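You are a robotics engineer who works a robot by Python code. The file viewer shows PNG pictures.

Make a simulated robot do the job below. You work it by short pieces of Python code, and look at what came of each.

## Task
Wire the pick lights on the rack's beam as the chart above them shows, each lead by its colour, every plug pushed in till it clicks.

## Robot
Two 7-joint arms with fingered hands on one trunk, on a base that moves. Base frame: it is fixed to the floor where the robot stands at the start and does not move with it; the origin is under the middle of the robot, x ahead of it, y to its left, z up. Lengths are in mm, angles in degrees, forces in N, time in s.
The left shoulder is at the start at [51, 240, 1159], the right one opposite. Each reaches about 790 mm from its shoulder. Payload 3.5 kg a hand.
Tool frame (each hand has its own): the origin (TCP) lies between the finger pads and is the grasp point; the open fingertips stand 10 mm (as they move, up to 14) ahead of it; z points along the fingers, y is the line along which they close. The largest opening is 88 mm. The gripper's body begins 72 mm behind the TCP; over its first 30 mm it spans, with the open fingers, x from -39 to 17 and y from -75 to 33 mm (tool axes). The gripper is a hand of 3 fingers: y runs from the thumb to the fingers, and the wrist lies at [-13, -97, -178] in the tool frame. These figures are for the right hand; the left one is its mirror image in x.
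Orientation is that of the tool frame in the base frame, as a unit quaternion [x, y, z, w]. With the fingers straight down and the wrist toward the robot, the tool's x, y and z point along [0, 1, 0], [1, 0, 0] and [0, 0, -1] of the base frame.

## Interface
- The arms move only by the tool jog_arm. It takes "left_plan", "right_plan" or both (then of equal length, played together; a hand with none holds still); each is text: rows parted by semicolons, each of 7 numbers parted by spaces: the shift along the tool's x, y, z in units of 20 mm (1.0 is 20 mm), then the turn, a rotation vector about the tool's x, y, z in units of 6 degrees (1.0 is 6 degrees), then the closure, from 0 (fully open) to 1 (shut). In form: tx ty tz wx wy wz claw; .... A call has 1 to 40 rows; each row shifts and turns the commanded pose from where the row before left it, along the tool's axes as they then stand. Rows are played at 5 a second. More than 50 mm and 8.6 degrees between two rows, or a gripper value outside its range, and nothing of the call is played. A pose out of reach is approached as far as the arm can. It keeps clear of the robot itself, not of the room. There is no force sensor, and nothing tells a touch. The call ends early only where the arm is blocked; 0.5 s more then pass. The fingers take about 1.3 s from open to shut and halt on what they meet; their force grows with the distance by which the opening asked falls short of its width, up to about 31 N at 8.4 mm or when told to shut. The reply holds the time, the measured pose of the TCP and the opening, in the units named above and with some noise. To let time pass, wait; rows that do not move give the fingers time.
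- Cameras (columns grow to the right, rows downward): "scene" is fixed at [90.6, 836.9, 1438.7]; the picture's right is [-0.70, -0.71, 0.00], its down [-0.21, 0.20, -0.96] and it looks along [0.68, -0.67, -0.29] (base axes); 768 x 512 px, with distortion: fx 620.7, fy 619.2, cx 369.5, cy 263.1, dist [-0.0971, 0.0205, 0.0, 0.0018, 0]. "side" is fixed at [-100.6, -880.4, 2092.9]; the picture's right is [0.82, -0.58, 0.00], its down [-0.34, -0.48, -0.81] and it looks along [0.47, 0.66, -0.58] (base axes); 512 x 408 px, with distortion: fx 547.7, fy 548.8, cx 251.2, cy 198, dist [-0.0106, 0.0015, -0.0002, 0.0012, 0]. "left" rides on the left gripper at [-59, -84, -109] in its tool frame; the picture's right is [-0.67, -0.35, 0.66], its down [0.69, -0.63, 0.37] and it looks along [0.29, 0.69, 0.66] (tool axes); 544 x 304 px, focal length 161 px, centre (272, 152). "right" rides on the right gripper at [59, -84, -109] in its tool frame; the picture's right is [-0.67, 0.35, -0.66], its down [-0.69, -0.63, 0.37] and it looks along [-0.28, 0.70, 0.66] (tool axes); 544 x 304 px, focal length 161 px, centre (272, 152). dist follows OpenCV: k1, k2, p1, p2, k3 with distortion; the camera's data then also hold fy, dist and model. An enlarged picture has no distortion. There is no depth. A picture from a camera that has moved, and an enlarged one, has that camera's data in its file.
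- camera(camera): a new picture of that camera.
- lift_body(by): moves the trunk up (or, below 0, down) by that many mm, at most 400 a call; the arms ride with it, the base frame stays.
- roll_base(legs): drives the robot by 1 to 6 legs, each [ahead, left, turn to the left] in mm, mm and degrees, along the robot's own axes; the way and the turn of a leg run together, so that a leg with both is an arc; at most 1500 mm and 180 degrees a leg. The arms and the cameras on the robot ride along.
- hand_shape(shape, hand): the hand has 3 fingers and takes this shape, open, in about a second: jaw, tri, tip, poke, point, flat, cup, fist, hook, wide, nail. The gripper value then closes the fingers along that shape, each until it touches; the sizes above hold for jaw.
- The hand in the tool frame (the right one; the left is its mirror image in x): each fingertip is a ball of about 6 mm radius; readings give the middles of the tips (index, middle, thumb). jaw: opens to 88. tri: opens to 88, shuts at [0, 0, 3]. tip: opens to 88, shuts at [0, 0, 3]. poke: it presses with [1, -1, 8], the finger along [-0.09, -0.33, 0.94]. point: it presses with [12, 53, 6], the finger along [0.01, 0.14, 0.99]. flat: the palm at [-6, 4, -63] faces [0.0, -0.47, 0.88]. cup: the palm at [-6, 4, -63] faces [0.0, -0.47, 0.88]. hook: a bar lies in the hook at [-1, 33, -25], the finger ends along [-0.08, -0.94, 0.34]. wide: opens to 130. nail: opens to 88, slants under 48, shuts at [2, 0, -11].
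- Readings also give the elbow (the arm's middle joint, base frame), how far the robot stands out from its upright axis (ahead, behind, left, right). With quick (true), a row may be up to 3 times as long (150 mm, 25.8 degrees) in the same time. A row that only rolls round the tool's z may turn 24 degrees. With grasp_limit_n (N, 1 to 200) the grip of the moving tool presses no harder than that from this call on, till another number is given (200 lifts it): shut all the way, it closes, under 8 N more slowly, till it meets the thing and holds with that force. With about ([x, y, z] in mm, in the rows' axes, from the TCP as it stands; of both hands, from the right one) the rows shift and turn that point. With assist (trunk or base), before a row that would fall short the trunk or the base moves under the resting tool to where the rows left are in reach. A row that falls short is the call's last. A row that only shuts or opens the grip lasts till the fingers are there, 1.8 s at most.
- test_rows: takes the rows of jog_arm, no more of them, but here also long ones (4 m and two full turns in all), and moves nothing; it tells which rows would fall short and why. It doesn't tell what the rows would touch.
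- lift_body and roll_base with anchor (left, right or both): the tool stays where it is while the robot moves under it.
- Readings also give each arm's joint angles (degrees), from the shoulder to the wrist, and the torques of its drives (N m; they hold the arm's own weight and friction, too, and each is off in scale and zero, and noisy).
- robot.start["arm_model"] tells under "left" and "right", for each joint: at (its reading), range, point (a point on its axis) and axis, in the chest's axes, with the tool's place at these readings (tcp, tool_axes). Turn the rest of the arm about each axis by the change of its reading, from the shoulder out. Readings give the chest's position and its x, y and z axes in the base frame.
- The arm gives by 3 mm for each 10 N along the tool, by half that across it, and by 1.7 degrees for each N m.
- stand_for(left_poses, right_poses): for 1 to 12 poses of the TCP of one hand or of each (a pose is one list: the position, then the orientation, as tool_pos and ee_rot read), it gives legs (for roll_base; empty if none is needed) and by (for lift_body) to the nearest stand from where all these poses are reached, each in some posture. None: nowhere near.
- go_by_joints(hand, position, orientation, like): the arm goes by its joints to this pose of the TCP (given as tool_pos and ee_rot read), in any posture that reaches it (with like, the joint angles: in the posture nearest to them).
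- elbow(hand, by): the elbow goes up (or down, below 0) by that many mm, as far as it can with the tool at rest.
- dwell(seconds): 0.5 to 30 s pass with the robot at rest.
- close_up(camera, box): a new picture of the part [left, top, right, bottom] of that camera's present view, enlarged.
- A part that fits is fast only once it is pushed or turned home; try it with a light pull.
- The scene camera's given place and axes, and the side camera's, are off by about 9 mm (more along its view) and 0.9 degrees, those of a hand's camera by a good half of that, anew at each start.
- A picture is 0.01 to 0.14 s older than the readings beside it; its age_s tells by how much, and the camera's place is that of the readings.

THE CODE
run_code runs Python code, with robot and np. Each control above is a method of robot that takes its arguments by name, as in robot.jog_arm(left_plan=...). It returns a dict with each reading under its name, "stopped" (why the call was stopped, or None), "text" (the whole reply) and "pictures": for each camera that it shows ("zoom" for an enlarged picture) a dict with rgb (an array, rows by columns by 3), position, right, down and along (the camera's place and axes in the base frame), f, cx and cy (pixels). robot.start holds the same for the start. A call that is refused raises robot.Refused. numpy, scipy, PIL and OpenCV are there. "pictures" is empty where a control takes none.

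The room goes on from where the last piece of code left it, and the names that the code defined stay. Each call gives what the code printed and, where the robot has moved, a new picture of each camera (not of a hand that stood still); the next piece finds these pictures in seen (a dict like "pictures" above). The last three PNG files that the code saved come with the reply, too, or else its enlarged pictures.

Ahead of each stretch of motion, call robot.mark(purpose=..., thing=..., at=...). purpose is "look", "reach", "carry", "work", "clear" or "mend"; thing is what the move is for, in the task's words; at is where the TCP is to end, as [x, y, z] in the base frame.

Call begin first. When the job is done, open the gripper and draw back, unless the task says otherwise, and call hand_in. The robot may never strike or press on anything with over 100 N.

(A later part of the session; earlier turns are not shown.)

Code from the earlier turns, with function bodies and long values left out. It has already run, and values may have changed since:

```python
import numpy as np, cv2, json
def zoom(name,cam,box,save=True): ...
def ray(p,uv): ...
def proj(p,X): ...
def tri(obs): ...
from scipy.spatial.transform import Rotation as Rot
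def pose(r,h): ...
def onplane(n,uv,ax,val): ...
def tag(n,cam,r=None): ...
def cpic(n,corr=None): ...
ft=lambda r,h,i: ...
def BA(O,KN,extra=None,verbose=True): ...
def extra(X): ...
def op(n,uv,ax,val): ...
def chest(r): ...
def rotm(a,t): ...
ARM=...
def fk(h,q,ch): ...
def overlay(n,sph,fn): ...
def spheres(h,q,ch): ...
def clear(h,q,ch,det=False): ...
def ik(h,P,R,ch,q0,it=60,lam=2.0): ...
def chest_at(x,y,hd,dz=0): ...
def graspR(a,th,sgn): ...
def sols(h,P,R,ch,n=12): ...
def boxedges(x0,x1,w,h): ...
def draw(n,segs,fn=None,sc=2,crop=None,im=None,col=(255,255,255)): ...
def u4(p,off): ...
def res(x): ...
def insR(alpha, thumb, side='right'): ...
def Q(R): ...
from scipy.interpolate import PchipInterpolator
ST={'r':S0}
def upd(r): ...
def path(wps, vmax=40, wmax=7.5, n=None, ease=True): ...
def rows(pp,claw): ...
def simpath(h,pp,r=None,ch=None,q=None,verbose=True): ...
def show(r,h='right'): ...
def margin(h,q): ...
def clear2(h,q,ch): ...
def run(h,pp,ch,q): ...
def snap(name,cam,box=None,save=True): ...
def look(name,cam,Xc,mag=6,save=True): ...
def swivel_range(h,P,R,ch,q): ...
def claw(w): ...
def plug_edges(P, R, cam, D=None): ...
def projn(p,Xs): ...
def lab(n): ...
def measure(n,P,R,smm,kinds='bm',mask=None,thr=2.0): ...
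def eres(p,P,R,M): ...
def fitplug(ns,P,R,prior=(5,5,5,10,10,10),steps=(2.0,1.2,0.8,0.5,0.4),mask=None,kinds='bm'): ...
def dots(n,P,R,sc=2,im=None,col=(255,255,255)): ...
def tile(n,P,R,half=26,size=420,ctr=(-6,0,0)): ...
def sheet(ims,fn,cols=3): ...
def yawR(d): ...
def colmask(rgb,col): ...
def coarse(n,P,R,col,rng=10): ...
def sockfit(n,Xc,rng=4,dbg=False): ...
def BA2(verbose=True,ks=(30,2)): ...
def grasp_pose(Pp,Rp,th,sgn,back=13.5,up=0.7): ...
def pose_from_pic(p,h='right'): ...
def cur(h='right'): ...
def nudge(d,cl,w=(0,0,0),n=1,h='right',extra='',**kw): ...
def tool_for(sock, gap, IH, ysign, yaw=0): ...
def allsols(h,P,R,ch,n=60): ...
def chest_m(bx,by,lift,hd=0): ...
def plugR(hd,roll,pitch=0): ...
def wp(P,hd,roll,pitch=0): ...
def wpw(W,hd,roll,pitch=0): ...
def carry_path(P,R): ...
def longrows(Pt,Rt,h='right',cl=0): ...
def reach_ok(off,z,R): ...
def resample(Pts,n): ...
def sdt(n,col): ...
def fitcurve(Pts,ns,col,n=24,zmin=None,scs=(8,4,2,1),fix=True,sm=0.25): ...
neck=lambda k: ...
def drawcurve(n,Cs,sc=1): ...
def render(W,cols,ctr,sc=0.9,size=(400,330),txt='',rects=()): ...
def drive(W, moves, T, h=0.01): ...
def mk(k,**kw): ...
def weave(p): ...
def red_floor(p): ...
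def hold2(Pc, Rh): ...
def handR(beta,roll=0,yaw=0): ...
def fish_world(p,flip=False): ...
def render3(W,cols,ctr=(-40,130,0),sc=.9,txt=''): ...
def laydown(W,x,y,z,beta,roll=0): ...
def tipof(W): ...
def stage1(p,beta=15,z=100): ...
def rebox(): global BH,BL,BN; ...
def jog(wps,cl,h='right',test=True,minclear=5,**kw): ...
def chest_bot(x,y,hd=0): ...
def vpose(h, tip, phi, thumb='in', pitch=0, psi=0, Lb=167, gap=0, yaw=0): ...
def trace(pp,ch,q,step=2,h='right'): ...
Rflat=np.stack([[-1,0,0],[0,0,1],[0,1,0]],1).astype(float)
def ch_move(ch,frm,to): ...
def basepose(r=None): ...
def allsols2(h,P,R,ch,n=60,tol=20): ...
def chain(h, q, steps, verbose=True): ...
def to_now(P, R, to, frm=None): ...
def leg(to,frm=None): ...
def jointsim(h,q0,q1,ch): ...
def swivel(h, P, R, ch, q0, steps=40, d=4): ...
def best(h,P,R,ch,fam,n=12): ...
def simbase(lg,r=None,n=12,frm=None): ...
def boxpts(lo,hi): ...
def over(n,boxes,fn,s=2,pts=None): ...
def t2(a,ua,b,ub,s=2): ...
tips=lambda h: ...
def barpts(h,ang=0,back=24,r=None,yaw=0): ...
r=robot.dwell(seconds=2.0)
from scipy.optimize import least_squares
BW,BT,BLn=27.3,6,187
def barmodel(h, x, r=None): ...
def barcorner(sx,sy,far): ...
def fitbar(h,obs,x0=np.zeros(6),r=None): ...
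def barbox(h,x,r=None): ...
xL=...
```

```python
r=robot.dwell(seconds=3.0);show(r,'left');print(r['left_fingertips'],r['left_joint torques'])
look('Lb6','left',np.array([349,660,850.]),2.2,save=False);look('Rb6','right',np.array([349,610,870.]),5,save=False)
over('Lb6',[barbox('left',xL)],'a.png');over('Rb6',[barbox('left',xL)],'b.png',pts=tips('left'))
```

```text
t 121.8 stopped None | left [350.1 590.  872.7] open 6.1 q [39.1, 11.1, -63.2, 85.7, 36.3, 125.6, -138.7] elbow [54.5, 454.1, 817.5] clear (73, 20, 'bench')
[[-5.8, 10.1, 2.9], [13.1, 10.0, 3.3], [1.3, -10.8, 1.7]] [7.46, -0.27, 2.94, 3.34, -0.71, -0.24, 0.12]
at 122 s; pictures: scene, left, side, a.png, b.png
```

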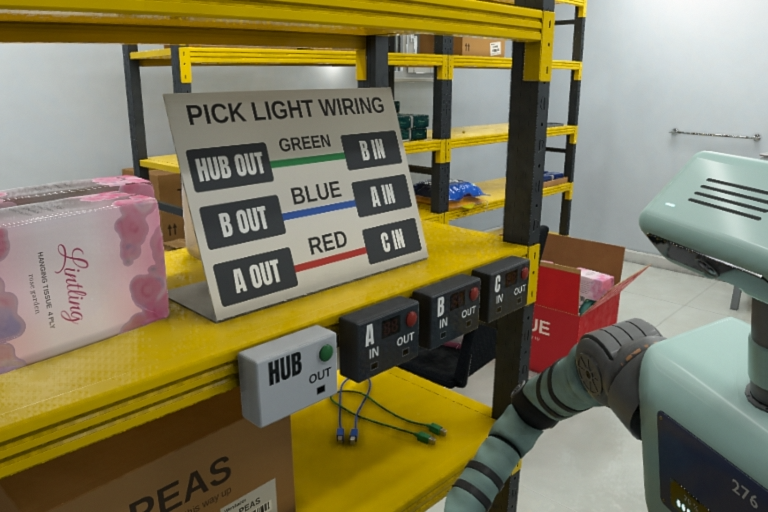

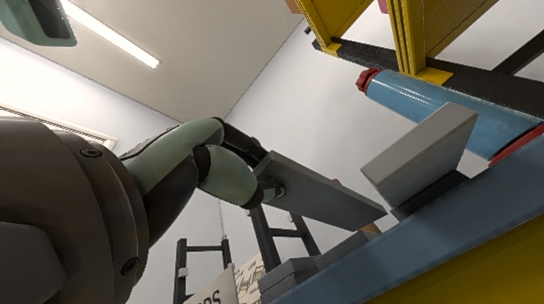

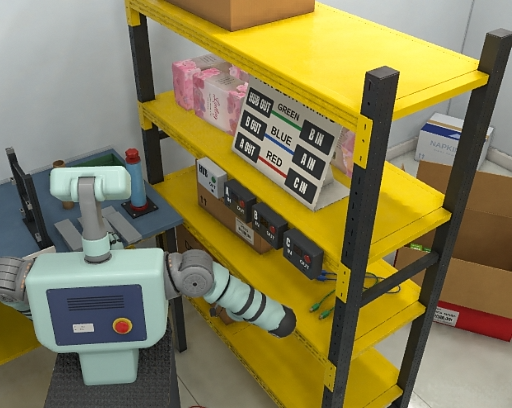

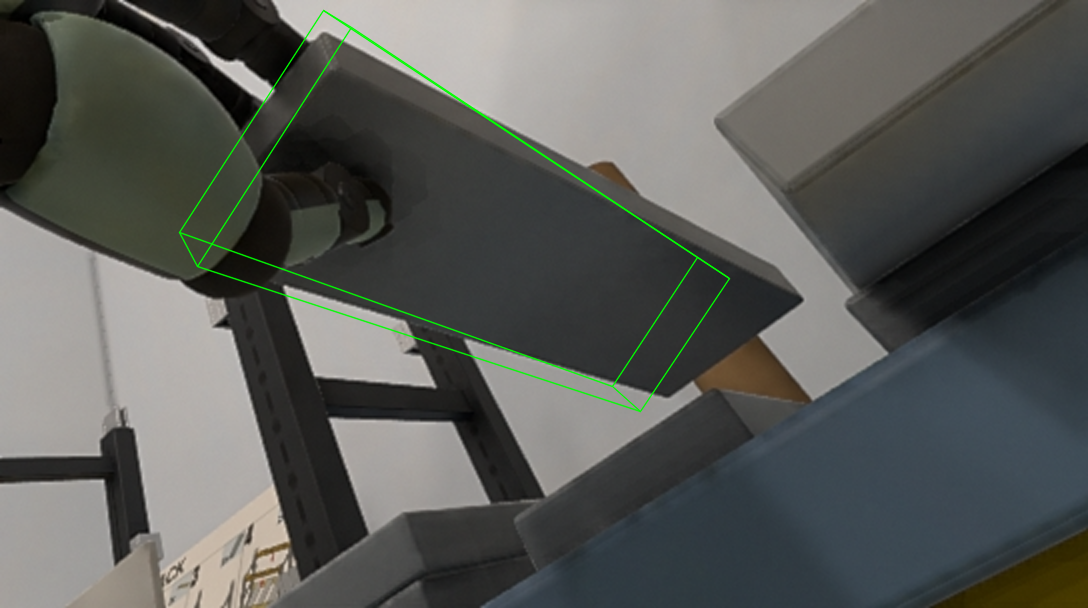

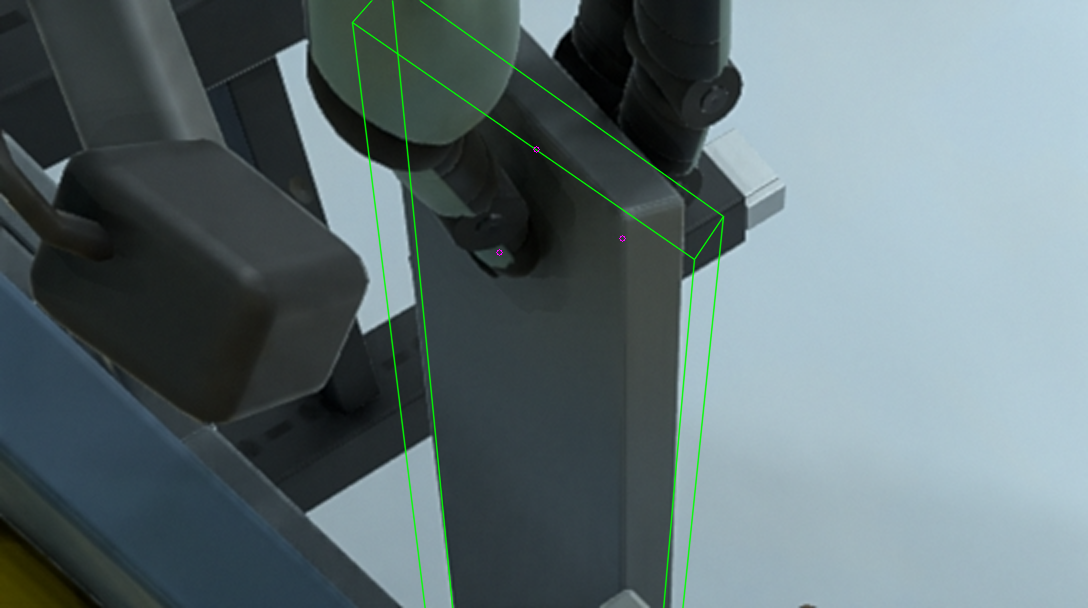

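```python
r=robot.jog_arm(left_plan='0 0 0 0 0 0 1',grasp_limit_n=18);upd(r);print(r['time'],r['left_opening'],r['left_fingertips'])
for i in range(8):
    r=robot.dwell(seconds=0.5);upd(r);print(r['time'],r['left_opening'],r['left_fingertips'])
look('Lb7','left',np.array([349,660,850.]),2.2,save=False);look('Rb7','right',np.array([349,610,870.]),5,save=False)
over('Lb7',[barbox('left',xL)],'a.png');over('Rb7',[barbox('left',xL)],'b.png',pts=tips('left'))
```

```text
124.9 7.3 [[-4.2, 8.6, 2.7], [10.6, 6.5, 1.2], [-2.6, -12.0, 2.0]]
125.5 7.9 [[-8.2, 9.7, 3.3], [9.6, 9.8, 3.6], [-1.0, -12.1, 1.9]]
126.2 8.5 [[-6.5, 8.9, 2.9], [9.6, 9.8, 3.6], [0.7, -12.5, 2.0]]
126.8 8.7 [[-6.5, 8.9, 2.9], [10.0, 8.6, 3.4], [0.7, -12.5, 2.0]]
127.4 9.3 [[-6.5, 8.9, 2.9], [9.8, 10.5, 2.9], [0.7, -12.5, 2.0]]
128.0 9.3 [[-6.5, 8.9, 2.9], [9.8, 10.5, 2.9], [0.7, -12.5, 2.0]]
128.6 9.3 [[-6.5, 8.9, 2.9], [9.8, 10.5, 2.9], [0.7, -12.5, 2.0]]
129.2 9.3 [[-6.5, 8.9, 2.9], [9.8, 10.5, 2.9], [0.7, -12.5, 2.0]]
129.8 8.7 [[-9.8, 7.9, 3.2], [9.2, 9.5, 3.3], [-1.4, -12.0, 1.7]]
at 130 s; pictures: scene, side, a.png, b.png
```

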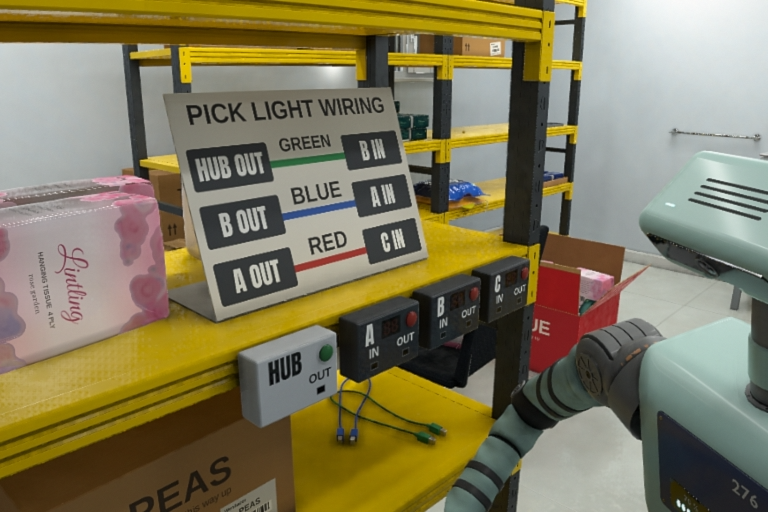

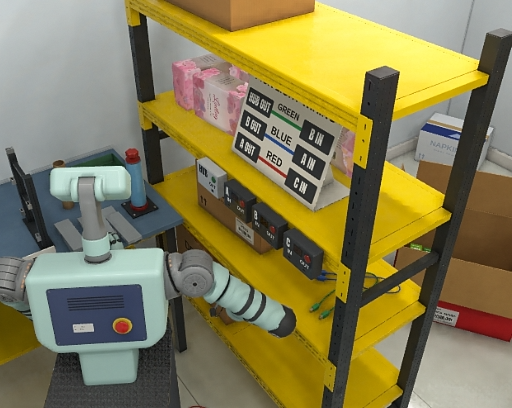

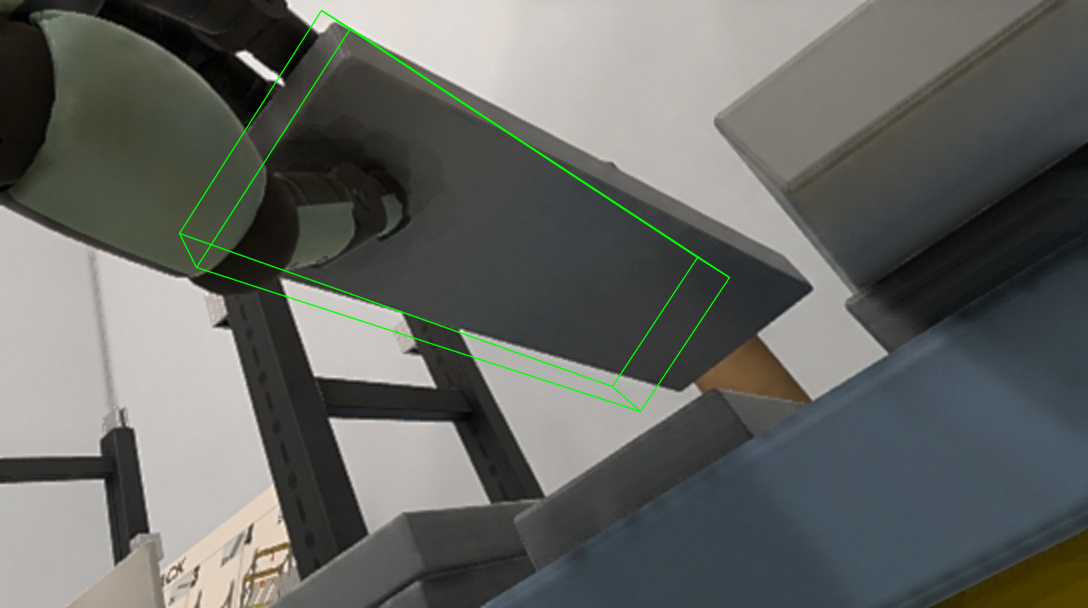

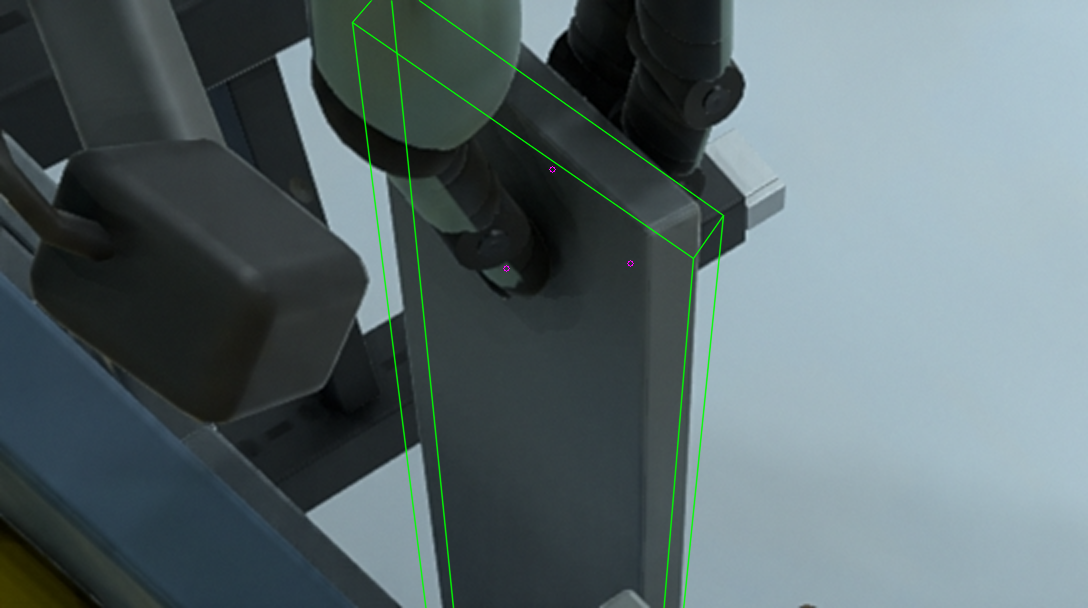

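```python
r=robot.jog_arm(left_plan='0 0 0 0 0 0 1',grasp_limit_n=13);upd(r);print(r['time'],r['left_opening'],r['left_fingertips'])
for i in range(8):
    r=robot.dwell(seconds=0.5);upd(r);print(r['time'],r['left_opening'],r['left_fingertips'])
look('Lb8','left',np.array([349,660,850.]),2.2,save=False);look('Rb8','right',np.array([349,610,870.]),5,save=False)
over('Lb8',[barbox('left',xL)],'a.png');over('Rb8',[barbox('left',xL)],'b.png',pts=tips('left'))
```

```text
132.9 8.7 [[-5.2, 8.9, 3.5], [10.6, 9.2, 2.6], [-0.4, -12.3, 2.6]]
133.5 8.7 [[-5.2, 8.9, 3.5], [10.0, 10.2, 3.2], [0.6, -12.9, 2.2]]
134.1 8.7 [[-5.2, 8.9, 3.5], [9.6, 10.6, 4.0], [0.6, -12.9, 2.2]]
134.7 8.6 [[-5.2, 8.9, 3.5], [9.6, 10.6, 4.0], [-0.2, -12.3, 2.4]]
135.2 8.6 [[-5.2, 8.9, 3.5], [9.6, 10.6, 4.0], [-0.2, -12.3, 2.4]]
135.8 8.6 [[-5.2, 8.9, 3.5], [9.6, 10.6, 4.0], [-0.2, -12.3, 2.4]]
136.4 8.6 [[-5.2, 8.9, 3.5], [9.6, 10.6, 4.0], [-0.2, -12.3, 2.4]]
137.0 8.9 [[-5.2, 8.9, 3.5], [9.8, 8.3, 2.7], [-1.1, -11.9, 2.3]]
137.6 8.9 [[-5.2, 8.9, 3.5], [8.8, 9.6, 3.5], [-0.7, -13.2, 3.1]]
at 138 s; pictures: scene, side, a.png, b.png
```

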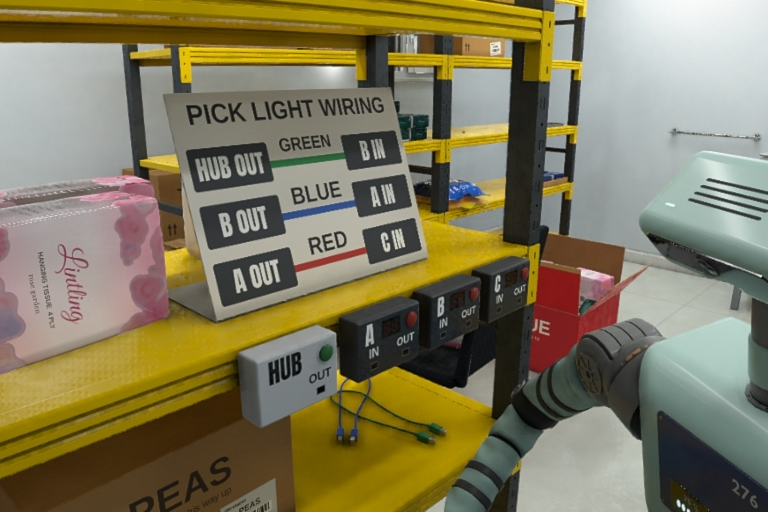

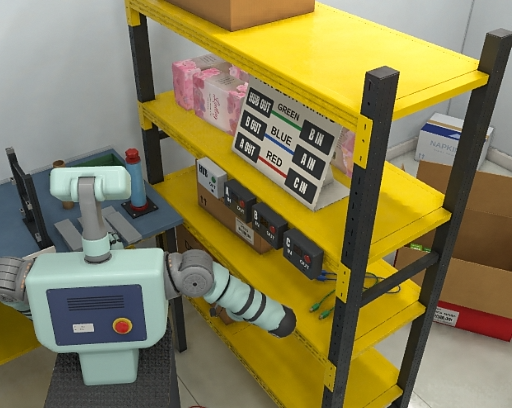

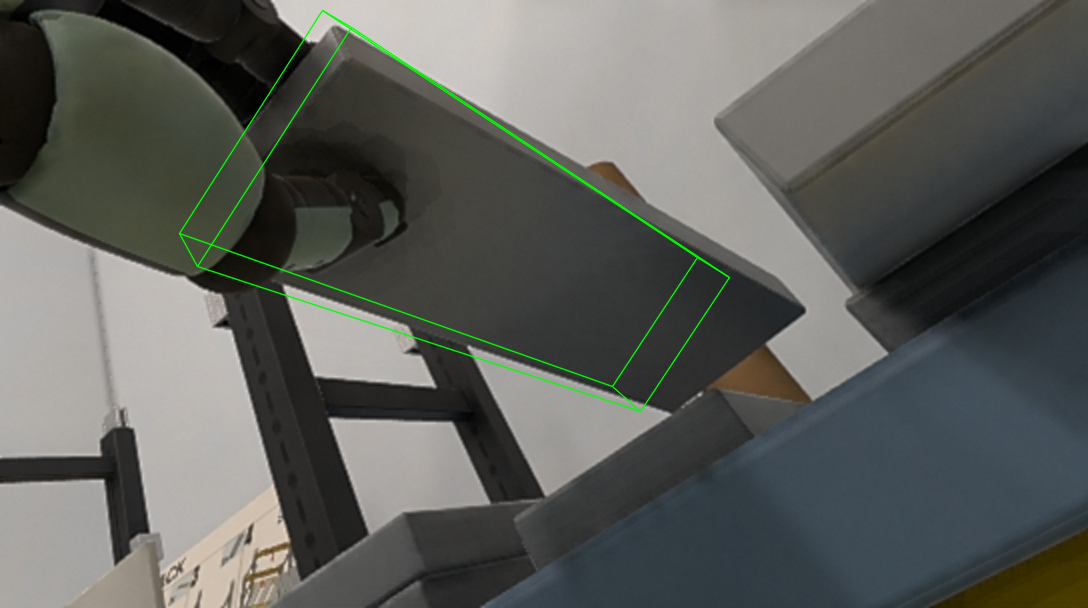

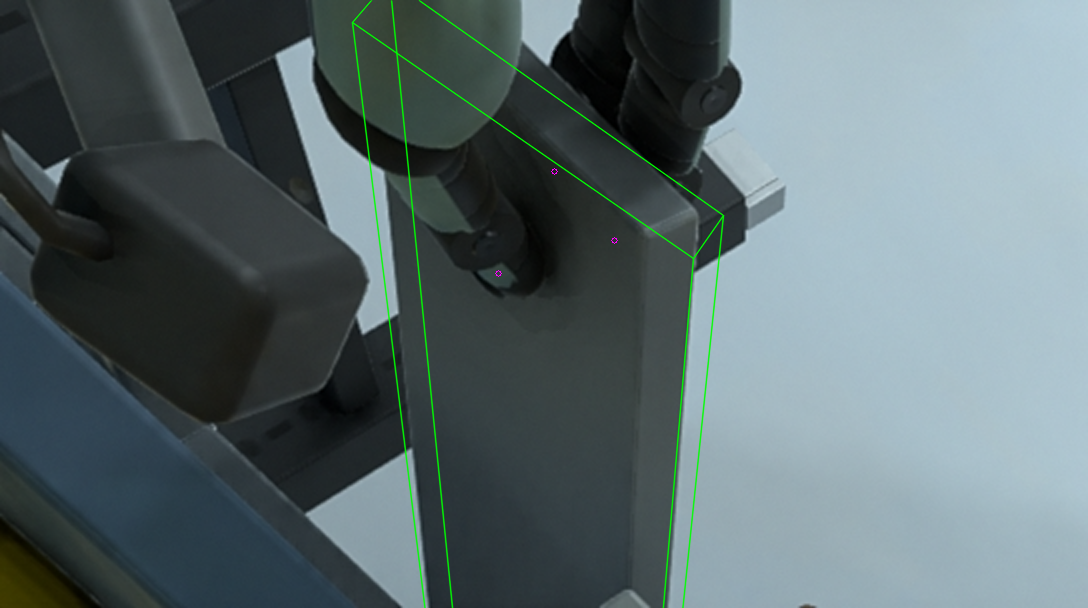

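```python
def path2(wl,wr,vmax=40,wmax=7.5,n=None,ease=True):
    a=path(wl,vmax,wmax,n,ease);b=path(wr,vmax,wmax,n,ease);N=max(len(a),len(b))-1
    while True:
        a=path(wl,vmax,wmax,N,ease);b=path(wr,vmax,wmax,N,ease)
        if len(a)==len(b):return a,b
        N=max(len(a),len(b))-1
def both_test(a,b,r=None):
    r=r or ST['r'];ch=chest(r);ql=np.array(r['left_joint angles']);qr=np.array(r['right_joint angles']);w=(1e9,);hh=1e9;m=1e9
    for i,((Pl,Rl),(Pr,Rr)) in enumerate(zip(a,b)):
        ql,o1=ik('left',Pl,Rl,ch,ql);qr,o2=ik('right',Pr,Rr,ch,qr)
        if not(o1 and o2):print('ik fails',i,o1,o2)
        w=min(w,clear('left',ql,ch,True)+('L',i),clear('right',qr,ch,True)+('R',i));m=min(m,margin('left',ql),margin('right',qr))
        C1,r1=spheres('left',ql,ch);C2,r2=spheres('right',qr,ch);hh=min(hh,(np.linalg.norm(C1[:,None]-C2[None],axis=2)-r1[:,None]-r2[None]).min())
    print(len(a)-1,'rows; room',w,'hand-hand',round(hh),'margin',round(m),'qL',np.round(ql),'qR',np.round(qr));return w[0],hh
def jog2(wl,wr,cl,cr,go=True,minclear=5,vmax=40,wmax=7.5,n=None,ease=True,**kw):
    a,b=path2([pose(ST['r'],'left')]+wl,[pose(ST['r'],'right')]+wr,vmax,wmax,n,ease)
    w,hh=both_test(a,b)
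    f=lambda c,pp:np.linspace(c[0],c[1],len(pp))[1:] if isinstance(c,tuple) else c
    L,R_=rows(a,f(cl,a)),rows(b,f(cr,b))
    t=robot.test_rows(left_plan=L,right_plan=R_)['text'];ok='fall short' not in t
    if not ok:print(t[:700])
    if go and ok and w>minclear and hh>0:
        r=robot.jog_arm(left_plan=L,right_plan=R_,**kw);show(r,'left');show(r,'right')
        for h,wp in (('left',wl),('right',wr)):
            P,R=pose(r,h);print('   err',h,P-wp[-1][0],np.degrees(Rot.from_matrix(R@wp[-1][1].T).as_rotvec()),r[h+'_fingertips'])
        return r
    elif go: print('NOT MOVED')
PLc,RLc=pose(ST['r'],'left')
wl=[(np.array([290,585,905.]),Rflat),(np.array([272,583,918.]),Rflat)]
wr=[(np.array([500,490,805.]),Rflat),(np.array([440,545,820.]),Rflat),(np.array([437,588,821.]),Rflat)]
robot.mark(purpose='mend',thing='second bar to fish the fallen red lead off the floor',at=[437,603,821])
r=jog2(wl,wr,1,(claw(80),claw(40)),grasp_limit_n=15,vmax=35)
```

```text
10 rows; room (35, 12, 'shelf', 'R', 0) hand-hand 53 margin 27 qL [  32.   23.  -62.  110.   37.  121. -145.] qR [ 27.  15. -39.  78.  17.  56. -29.]
t 140.8 stopped None | left [269.  583.9 917.4] open 8.8 q [32.4, 24.3, -62.9, 110.3, 36.7, 122.4, -146.6] elbow [-23.2, 467.1, 819.5] clear (84, 5, 'sign')
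t 140.8 stopped None | right [435.7 588.5 823.1] open 39.3 q [25.7, 14.5, -37.9, 79.3, 15.4, 54.8, -28.0] elbow [485.6, 133.0, 797.2] clear (65, 20, 'bench')
   err left [-3.   0.9 -0.6] [0.1 0.  0.2] [[-5.2, 8.9, 3.5], [9.5, 9.7, 2.8], [0.3, -12.2, 1.9]]
   err right [-1.3  0.5  2.1] [ 0.   0.  -0.2] [[5.3, 25.2, 3.3], [-9.1, 26.6, 3.1], [-0.4, -24.6, 2.1]]
at 141 s; pictures: scene, right, left, side
```

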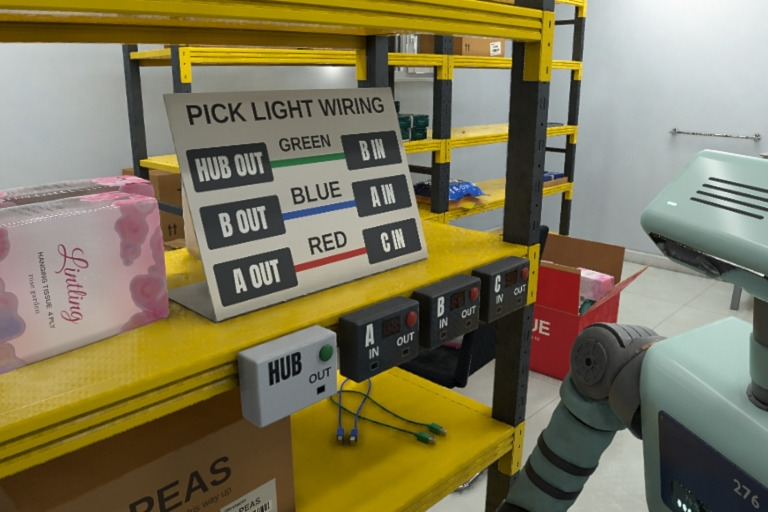

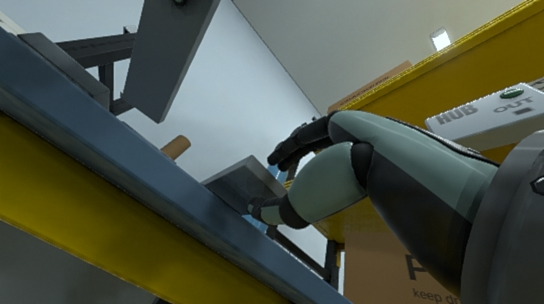

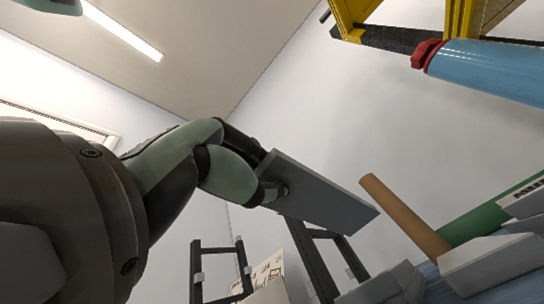

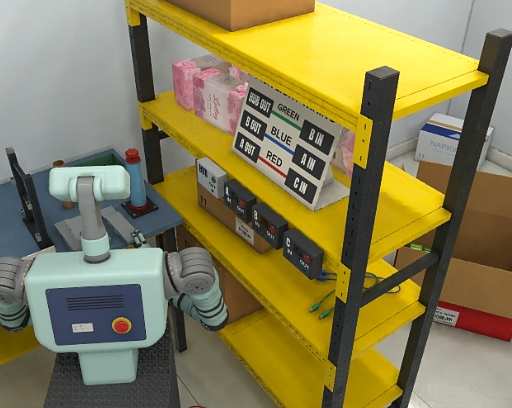

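```python
P0,R0=pose(ST['r'],'right')
d=np.array([437,604.5,821.0])-P0;print(d)
a=path([(P0,R0),(P0+d,R0)],n=2,ease=False)
r=robot.jog_arm(right_plan=rows(a,claw(24))+'; 0 0 0 0 0 0 1',grasp_limit_n=15);show(r,'right');print(r['right_fingertips'])
P0,R0=pose(r,'right')
a=path([(P0,R0),(P0+[0,-8,60],R0)],n=5,ease=True)
r=robot.jog_arm(right_plan=rows(a,1));show(r,'right');print(r['right_fingertips'],r['left_fingertips'])
look('Ra1','right',np.array([437,650,865.]),2.2,save=False);look('La1','left',np.array([280,640,905.]),2.2,save=False)
over('Ra1',[barbox('right',np.array([0,0,0,8,0,0.]))],'a.png');over('La1',[barbox('left',np.array([0,0,0,10,-8,0.]))],'b.png')
```

```text
[ 1.3 16.  -2.1]
t 143.0 stopped None | right [436.1 602.6 821.2] open 10.3 q [28.3, 13.1, -37.8, 75.3, 15.0, 56.0, -27.5] elbow [479.8, 149.3, 804.2] clear (50, 20, 'bench')
[[4.8, 10.8, 2.6], [-9.4, 11.7, 2.8], [-0.1, -10.8, 2.0]]
t 144.5 stopped None | right [437.5 595.2 879.2] open 10.0 q [26.0, 15.4, -35.0, 90.3, 23.2, 42.4, -29.2] elbow [490.5, 131.3, 805.3] clear (72, 20, 'bench')
[[5.3, 9.9, 3.0], [-9.4, 11.7, 2.8], [-0.1, -10.8, 2.0]] [[-5.2, 8.9, 3.5], [10.4, 9.9, 3.7], [0.3, -12.2, 1.9]]
at 145 s; pictures: scene, right, left, side, a.png, b.png
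```

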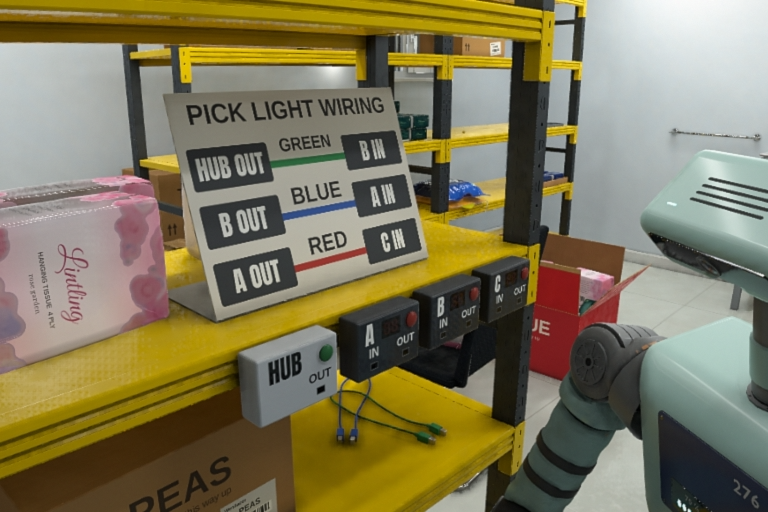

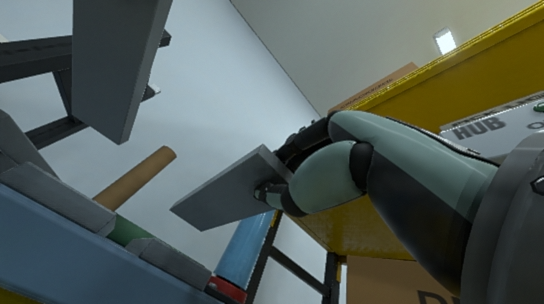

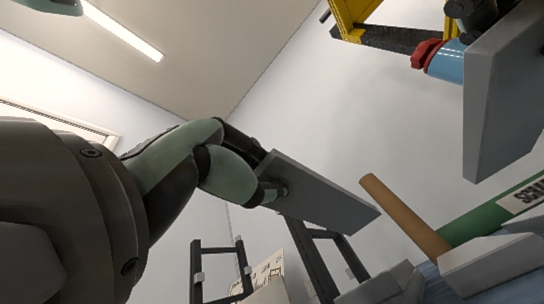

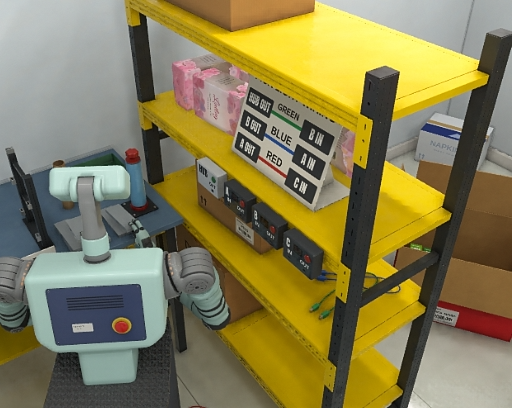

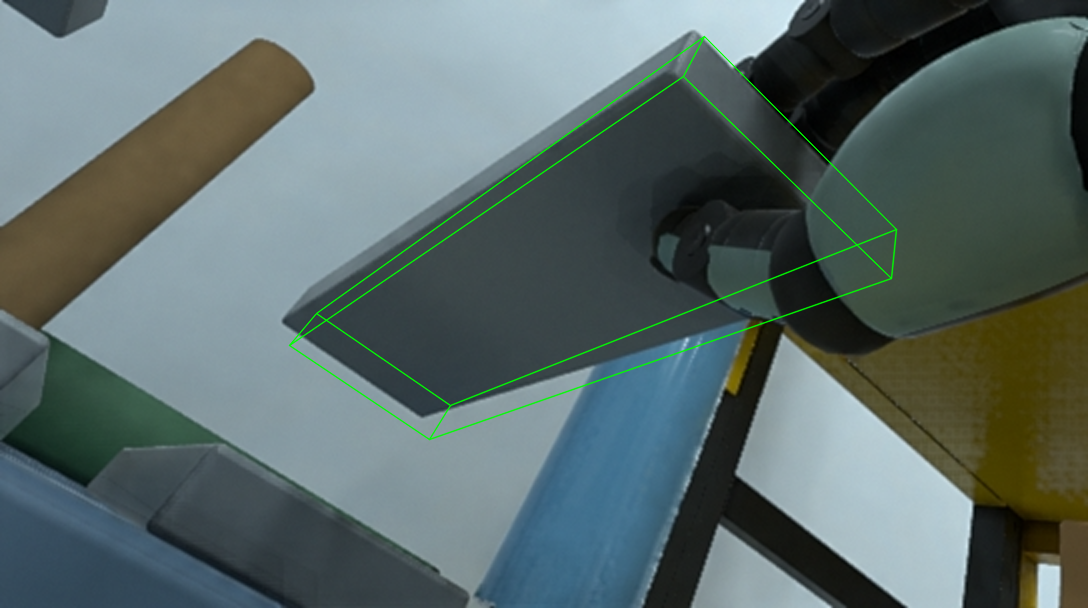

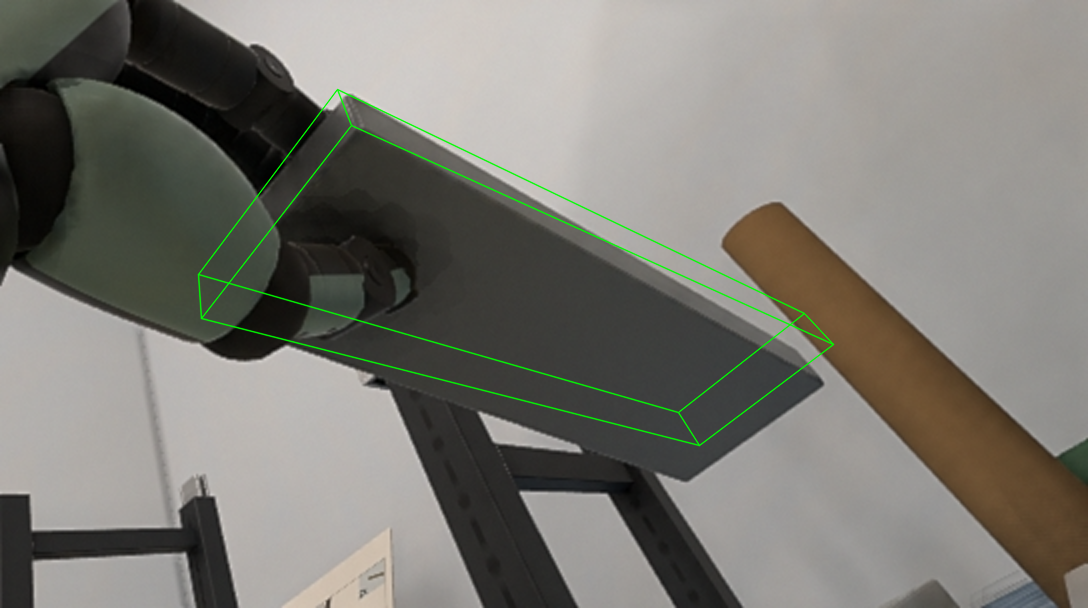

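```python
def rel2w(P,R=None,b=None):
    b=basepose() if b is None else b;G=yawR(b[2]);X=np.array([b[0],b[1],0])+G@np.array(P,float)
    return X if R is None else (X,G@R)
def w2rel(P,R=None,b=None):
    b=basepose() if b is None else b;G=yawR(-b[2]);X=G@(np.array(P,float)-[b[0],b[1],0])
    return X if R is None else (X,G@R)
# plan (simulated at the stepped-back stand)
bnow=basepose();bb=np.array([*(bnow[:2]-150*yawR(bnow[2])[:2,0]),bnow[2]]);chb_=ch_move(chest(ST['r']),bnow,bb)
Rfw=np.array([[0,1,0],[0,0,1],[1,0,0]],float).T
def Rpy(yaw,pitch): return yawR(yaw)@Rot.from_euler('y',pitch,degrees=True).as_matrix()@Rfw
WL=[(np.array([450,150,860.]),Rpy(40,40)),(np.array([430,170,760.]),Rpy(65,75)),vpose('left',(440,0,520),15,pitch=10,gap=240)]
WRr=[(np.array([520,-90,820.]),Rpy(0,30)),(np.array([480,-150,750.]),Rpy(-45,60)),vpose('right',(440,0,520),15,pitch=10,gap=240)]
for h,W in (('left',WL),('right',WRr)):
    P,R=w2rel(*pose(ST['r'],h));pp=path([rel2w(P,R,bb)]+[rel2w(*w,bb) for w in W],n=22)
    print(h);trace(pp,chb_,np.array(ST['r'][h+'_joint angles']),3,h)
simbase([-150,0,0])
robot.mark(purpose='mend',thing='bars, to fish the fallen red lead off the floor',at=[360,466,879])
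r=robot.roll_base(legs=[[-150,0,0]]);show(r,'left');show(r,'right');print(basepose())
```

```text
left
0 [192.4 455.3 917.3] [  32.   24.  -63.  109.   36.  123. -146.] el [-100.3  340.6  818.7] (194, 20, 'sign') True
3 [188.2 458.3 903.3] [  30.   20.  -60.  113.   43.  124. -152.] el [-92.9 321.5 809. ] (190, 19, 'sign') True
6 [180.7 460.6 877.2] [  26.   14.  -54.  118.   52.  128. -160.] el [-79.9 291.9 797.5] (172, 19, 'sign') True
9 [171.2 460.5 844.4] [  23.    6.  -46.  118.   56.  133. -166.] el [-58.8 257.  789.6] (153, 19, 'sign') True
12 [157.9 457.8 800.5] [  20.   -1.  -36.  114.   57.  139. -168.] el [-36.3 224.2 787.8] (140, 19, 'sign') True
15 [147.9 453.6 756.8] [  19.   -7.  -26.  111.   60.  146. -168.] el [-16.1 206.6 791. ] (130, 19, 'sign') True
18 [142.3 447.3 718. ] [  18.   -3.  -23.  112.   71.  154. -157.] el [-39.6 218.7 786.7] (135, 19, 'sign') True
21 [139.4 439.3 684.3] [  19.    9.  -26.  113.   95.  158. -135.] el [-88.5 257.7 787.9] (144, 19, 'bench') True
22 [139.3 438.2 680.2] [  18.   10.  -26.  113.   99.  155. -130.] el [-92.8 257.6 787.9] (144, 15, 'sign') True
right
0 [360.7 466.4 879.2] [ 26.  16. -35.  90.  23.  43. -29.] el [416.1   5.4 802.3] (192, 20, 'bench') True
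3 [386.6 438.5 856.3] [ 13.   7. -25. 101.  32.  24. -39.] el [351.1 -40.  783.2] (221, 20, 'bench') True
6 [415.1 402.6 824.3] [ -2. -20. -11. 110.  32.   1. -54.] el [203.8 -39.2 804.3] (236, 19, 'bench') True
7 [421.7 391.9 813.8] [ -6. -21.  -8. 112.  22.  -2. -50.] el [193.  -49.2 808.5] (250, 19, 'bench') False
8 [428.1 381.8 803.4] [ -8. -21.  -6. 113.   3.  -2. -37.] el [189.4 -57.7 810. ] (249, 19, 'shelf') False
9 [434.2 372.1 793. ] [ -8. -21.  -2. 113. -20.  -3. -20.] el [189.5 -60.6 809.9] (225, 19, 'shelf') False
10 [439.6 362.8 782.7] [ -7. -21.   2. 114. -51.  -4.   5.] el [194.6 -55.9 807.7] (198, 19, 'shelf') False
12 [447.3 344.8 762.6] [  4. -21. -20. 107. -63. -68.  80.] el [207.5 -12.6 805.7] (244, 15, 'bench') True
15 [448.4 317.7 734. ] [  9. -21. -17. 106. -46. -93.  95.] el [219.5   8.4 805. ] (227, 19, 'shelf') True
18 [443.9 291.  706.8] [  10.  -21.  -11.  109.  -26. -108.  110.] el [224.3  12.3 804.3] (213, 19, 'shelf') True
21 [433.  267.3 683.1] [   9.  -21.   -5.  112.   -6. -120.  125.] el [225.8   8.7 803. ] (215, 19, 'shelf') True
22 [431.  264.3 680.2] [   9.  -21.   -4.  113.   -3. -121.  126.] el [225.7   7.6 802.8] (216, 19, 'shelf') True
end [74.3 -2.4] 59.2 {'left': (84, 5, 'sign'), 'right': (72, 20, 'bench')}
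t 146.5 stopped None | left [193.1 456.9 918.6] open 8.5 q [32.5, 24.3, -62.8, 110.3, 36.7, 122.4, -146.6] elbow [-103.7, 338.8, 820.5] clear (194, 20, 'sign')
t 146.5 stopped None | right [360.5 467.6 878. ] open 10.0 q [26.0, 15.4, -35.1, 90.2, 23.1, 42.5, -29.2] elbow [419.0, 5.1, 803.4] clear (193, 20, 'bench')
[77.8 -0.9 59.4]
at 146 s; pictures: scene, right, left, side
```

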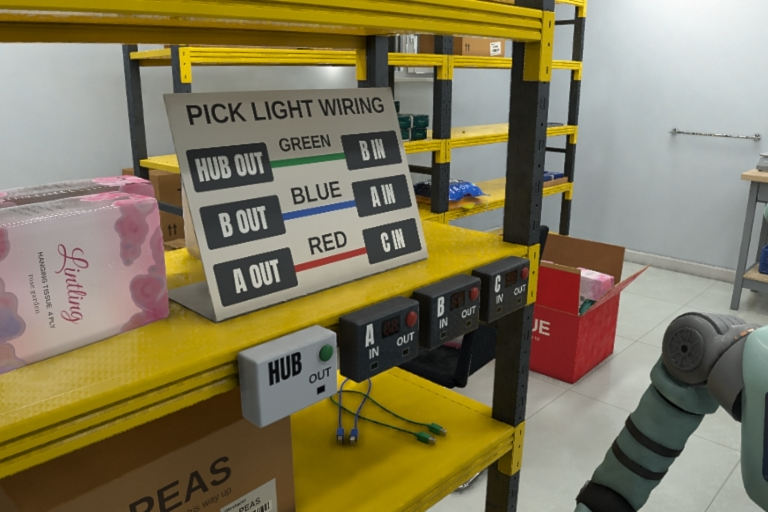

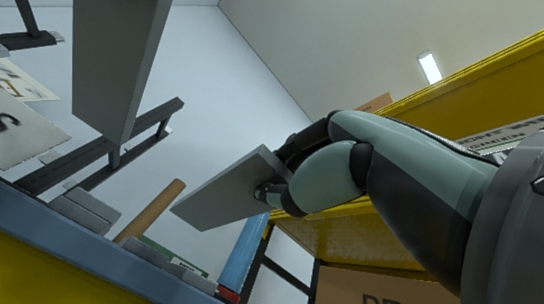

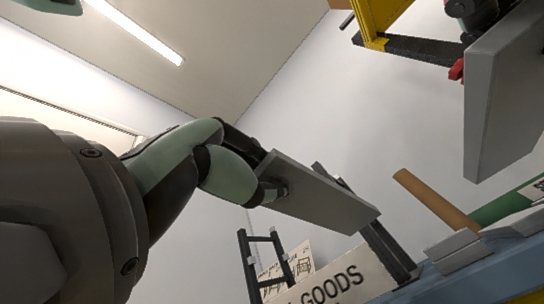

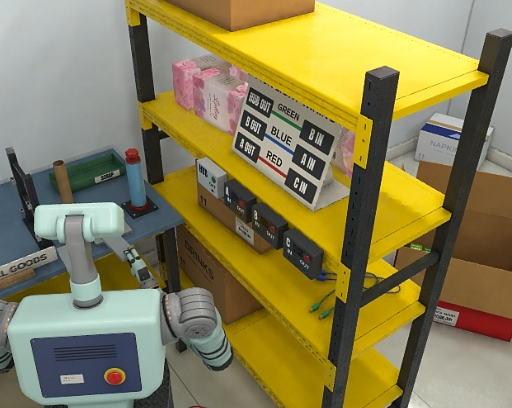

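```python
chn=chest(ST['r'])
def jpath(h,qs,ch,k=8):
    qs=np.array(qs,float);s=np.arange(len(qs));f=PchipInterpolator(s,qs) if len(qs)>2 else (lambda u:qs[0]+np.outer(u,qs[1]-qs[0]))
    QQ=f(np.linspace(0,s[-1],k*s[-1]+1));return QQ,[fk(h,q,ch)[:2] for q in QQ]
TG={}
for h in ('left','right'):
    P,R=rel2w(*vpose(h,(520,0,340),20,pitch=25,gap=200))
    S=[q for q in swivel(h,P,R,chn,[25,10,-35,70,130,70,-60],12,6) if q[5]>0]
    q=min(S,key=lambda q:abs(q[1]-14));TG[h]=q;print(h,np.round(q),w2rel(P))
    QQ,W=jpath(h,[ST['r'][h+'_joint angles'],q],chn)
    for q_,(P_,R_) in zip(QQ,W):
        Pr,Rr=w2rel(P_,R_);print('   ',Pr,'tip',Pr+Rr[:,2]*165,'g in tool',(-Rr[2]*10).round(),'wrist',w2rel(fk(h,q_,chn)[2][5]),clear(h,q_,chn,True))
```

```text
left [ 22.  13. -40.  68. 144.  74. -54.] [453.4 163.8 482.9]
    [450.6 134.5 921.7] tip [592.2 219.1 922.3] g in tool [  0. -10.  -0.] wrist [291.8  54.2 824.2] (194, 20, 'sign')
    [484.7 134.  872.2] tip [629.4 208.5 844.8] g in tool [  0. -10.   2.] wrist [308.8  57.5 806.3] (158, 19, 'sign')
    [510.5 137.8 816. ] tip [651.5 200.8 757.9] g in tool [ 0. -9.  4.] wrist [324.   63.2 787.5] (125, 19, 'sign')
    [525.9 144.5 755.3] tip [656.5 193.2 667.1] g in tool [ 1. -8.  5.] wrist [337.2  71.1 767.9] (99, 19, 'sign')
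    [529.8 152.2 693.2] tip [644.8 183.3 579. ] g in tool [ 2. -7.  7.] wrist [347.8  80.9 747.3] (84, 19, 'bench')
    [522.6 159.  632.5] tip [619.7 169.  499.4] g in tool [ 4. -5.  8.] wrist [355.4  92.4 726.1] (75, 19, 'bench')
    [505.9 163.6 576. ] tip [586.3 150.1 432.6] g in tool [ 4. -2.  9.] wrist [359.7 105.3 704.1] (78, 19, 'bench')
    [481.8 165.2 525.8] tip [551.  128.4 380.6] g in tool [5. 1. 9.] wrist [360.4 119.1 681.7] (93, 19, 'bench')
    [453.4 163.8 482.9] tip [518.9 107.4 342.4] g in tool [4. 3. 9.] wrist [357.3 133.6 659. ] (118, 19, 'bench')
right [ 22.  14. -39.  69. 144.  74. -55.] [ 453.4 -163.8  482.9]
    [544.6  -4.2 881.1] tip [686.5  80.  881.4] g in tool [  0. -10.  -0.] wrist [ 398.4 -105.9  783.8] (193, 20, 'bench')
    [563.  -32.1 853.9] tip [708.2  45.7 844.2] g in tool [ -3. -10.   1.] wrist [ 395.8 -108.   767.6] (188, 20, 'bench')
    [578.7 -62.1 815.9] tip [726.3   7.7 792.2] g in tool [-5. -9.  1.] wrist [ 392.5 -110.6  751.4] (186, 19, 'bench')
    [587.6 -91.8 767.5] tip [735.1 -30.7 725.7] g in tool [-7. -7.  3.] wrist [ 388.5 -113.5  735.4] (188, 19, 'bench')
    [ 586.4 -119.2  710.9] tip [729.1 -65.8 647.6] g in tool [-8. -5.  4.] wrist [ 383.7 -116.8  719.5] (182, 19, 'shelf')
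    [ 572.4 -141.8  649.5] tip [704.5 -93.8 563.1] g in tool [-8. -3.  5.] wrist [ 378.1 -120.4  704. ] (169, 19, 'shelf')
    [ 544.8 -157.8  587.9] tip [ 659.9 -111.7  479. ] g in tool [-7. -1.  7.] wrist [ 371.9 -124.5  688.7] (180, 19, 'shelf')
    [ 504.3 -165.4  530.8] tip [ 596.7 -116.6  403.1] g in tool [-6.  1.  8.] wrist [ 364.9 -128.8  673.7] (214, 19, 'shelf')
    [ 453.4 -163.8  482.9] tip [ 518.9 -107.3  342.4] g in tool [-4.  3.  9.] wrist [ 357.3 -133.6  659.1] (243, 5, 'shelf')
at 146 s; pictures: none, as the robot has not moved
```

```python
from scipy.interpolate import CubicSpline
def optpath(h,q0,q1,ch,xmax=590):
    u=np.linspace(0,1,17)
    def QQ(x): return CubicSpline([0,1/3,2/3,1],np.vstack([q0,x[:7],x[7:],q1]),bc_type='natural')(u)
    rng=ARM[h]['rng']
    def f(x):
        Qs=QQ(x);e=list(np.diff(Qs,axis=0).ravel()*0.25)
        for i,q in enumerate(Qs):
            P,R,pts,_=fk(h,q,ch);Pr,Rr=w2rel(P,R);tip=Pr+Rr[:,2]*165-Rr[:,1]*30;wr=w2rel(pts[5]);tw=rel2w(tip)
            e+=[max(0,tip[0]-max(xmax,690-i*30))*0.3,max(0,tw[1]-max(570,620-i*20))*0.5,max(0,280-wr[0])*0.3,Rr[2,0]*14,max(0,40-q[5])*1.0,max(0,12-q[1])*0.7,max(0,q[1]-40)*0.3]
            e+=list(np.maximum(0,20-np.minimum(q-rng[:,0],rng[:,1]-q))*0.7)
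        return np.array(e)
    s=least_squares(f,np.concatenate([q0+(q1-q0)/3,q0+(q1-q0)*2/3]),max_nfev=40);return QQ(s.x)
PATHS={}
for h in ('left','right'):
    P,R=rel2w(*vpose(h,(450,0,310),15,pitch=12,gap=200))
    S=[q for q in swivel(h,P,R,chn,[25,10,-35,70,130,70,-60],12,6) if q[5]>0]
    q=min(S,key=lambda q:abs(q[1]-12)+max(0,abs(q[4])-140));print(h,np.round(q))
    QQ=optpath(h,np.array(ST['r'][h+'_joint angles']),q,chn);PATHS[h]=[fk(h,q_,chn)[:2] for q_ in QQ]
    for q_,(P_,R_) in list(zip(QQ,PATHS[h]))[::2]:
        Pr,Rr=w2rel(P_,R_);print('   ',np.round(q_),Pr,'tipw',P_+R_[:,2]*165,'g',(-Rr[2]*10).round(),clear(h,q_,chn,True))
```

```text
left [ 23.   7. -37.  64. 141.  89. -68.]
    [  32.   24.  -63.  110.   37.  122. -147.] [450.6 134.5 921.7] tipw [190.7 620.4 922.3] g [  0. -10.  -0.] (194, 20, 'sign')
    [  36.   17.  -68.  104.   57.  119. -139.] [471.1  60.9 853. ] tipw [295.1 589.5 801.7] g [ -0. -10.   3.] (206, 19, 'sign')
    [  37.   12.  -70.   97.   75.  116. -131.] [475.4  14.5 779.4] tipw [347.1 544.4 684.2] g [ 0. -8.  6.] (210, 19, 'bench')
    [  36.   12.  -66.   89.   91.  114. -122.] [484.2  44.3 692.7] tipw [306.9 540.8 565. ] g [ 0. -6.  8.] (172, 19, 'bench')
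    [  31.   16.  -57.   80.  104.  112. -112.] [483.5 158.6 603.9] tipw [173.5 571.5 457.9] g [-0. -5.  9.] (104, 19, 'bench')
    [  26.   20.  -47.   72.  114.  110. -102.] [452.  279.1 541.5] tipw [ 32.7 578.9 387.8] g [-0. -4.  9.] (62, 19, 'bench')
    [ 23.  20. -40.  67. 124. 105. -91.] [420.6 314.8 502.1] tipw [ -5.  551.  341.8] g [ 0. -2. 10.] (67, 19, 'bench')
    [ 23.  15. -38.  64. 132.  97. -79.] [412.4 257.4 475.1] tipw [ 74.5 502.3 311.2] g [ 1. -0. 10.] (102, 19, 'bench')
    [ 23.   7. -37.  64. 141.  89. -68.] [416.2 149.8 469.1] tipw [214.3 440.4 313.2] g [2. 3. 9.] (151, 19, 'bench')
right [ 23.   8. -36.  65. 141.  89. -68.]
    [ 26.  15. -35.  90.  23.  42. -29.] [544.6  -4.2 881.1] tipw [358.4 630.7 881.4] g [  0. -10.  -0.] (193, 20, 'bench')
    [ 21.  27. -45.  90.  34.  44. -33.] [502.8 -35.8 771.5] tipw [357.3 573.2 730.2] g [  0. -10.   3.] (194, 5, 'shelf')
    [ 17.  35. -52.  87.  46.  46. -39.] [ 467.7 -101.5  674. ] tipw [405.3 494.7 594.8] g [-0. -9.  5.] (171, 5, 'post')
    [ 15.  38. -53.  80.  62.  53. -48.] [ 469.3 -207.2  602.7] tipw [532.8 420.3 499. ] g [-0. -8.  6.] (159, 5, 'post')
    [ 15.  35. -47.  67.  82.  64. -60.] [ 478.5 -341.1  553.3] tipw [700.2 315.9 435.9] g [ 0. -7.  7.] (109, 19, 'shelf')
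    [ 16.  28. -40.  57. 101.  75. -70.] [ 439.3 -425.4  505.7] tipw [762.1 180.4 371.8] g [ 0. -6.  8.] (118, 19, 'shelf')
    [ 18.  21. -36.  53. 117.  82. -74.] [ 398.9 -396.5  462.4] tipw [683.9 137.1 309.4] g [-0. -4.  9.] (168, 19, 'shelf')
    [ 20.  14. -35.  57. 130.  86. -73.] [ 399.2 -288.6  446.5] tipw [550.  211.4 283.6] g [-1. -1. 10.] (224, 19, 'shelf')
    [ 23.   8. -36.  65. 141.  89. -68.] [ 416.2 -149.8  469.1] tipw [398.7 331.3 313.2] g [-2.  3.  9.] (253, 15, 'bench')
at 146 s; pictures: none, as the robot has not moved
```

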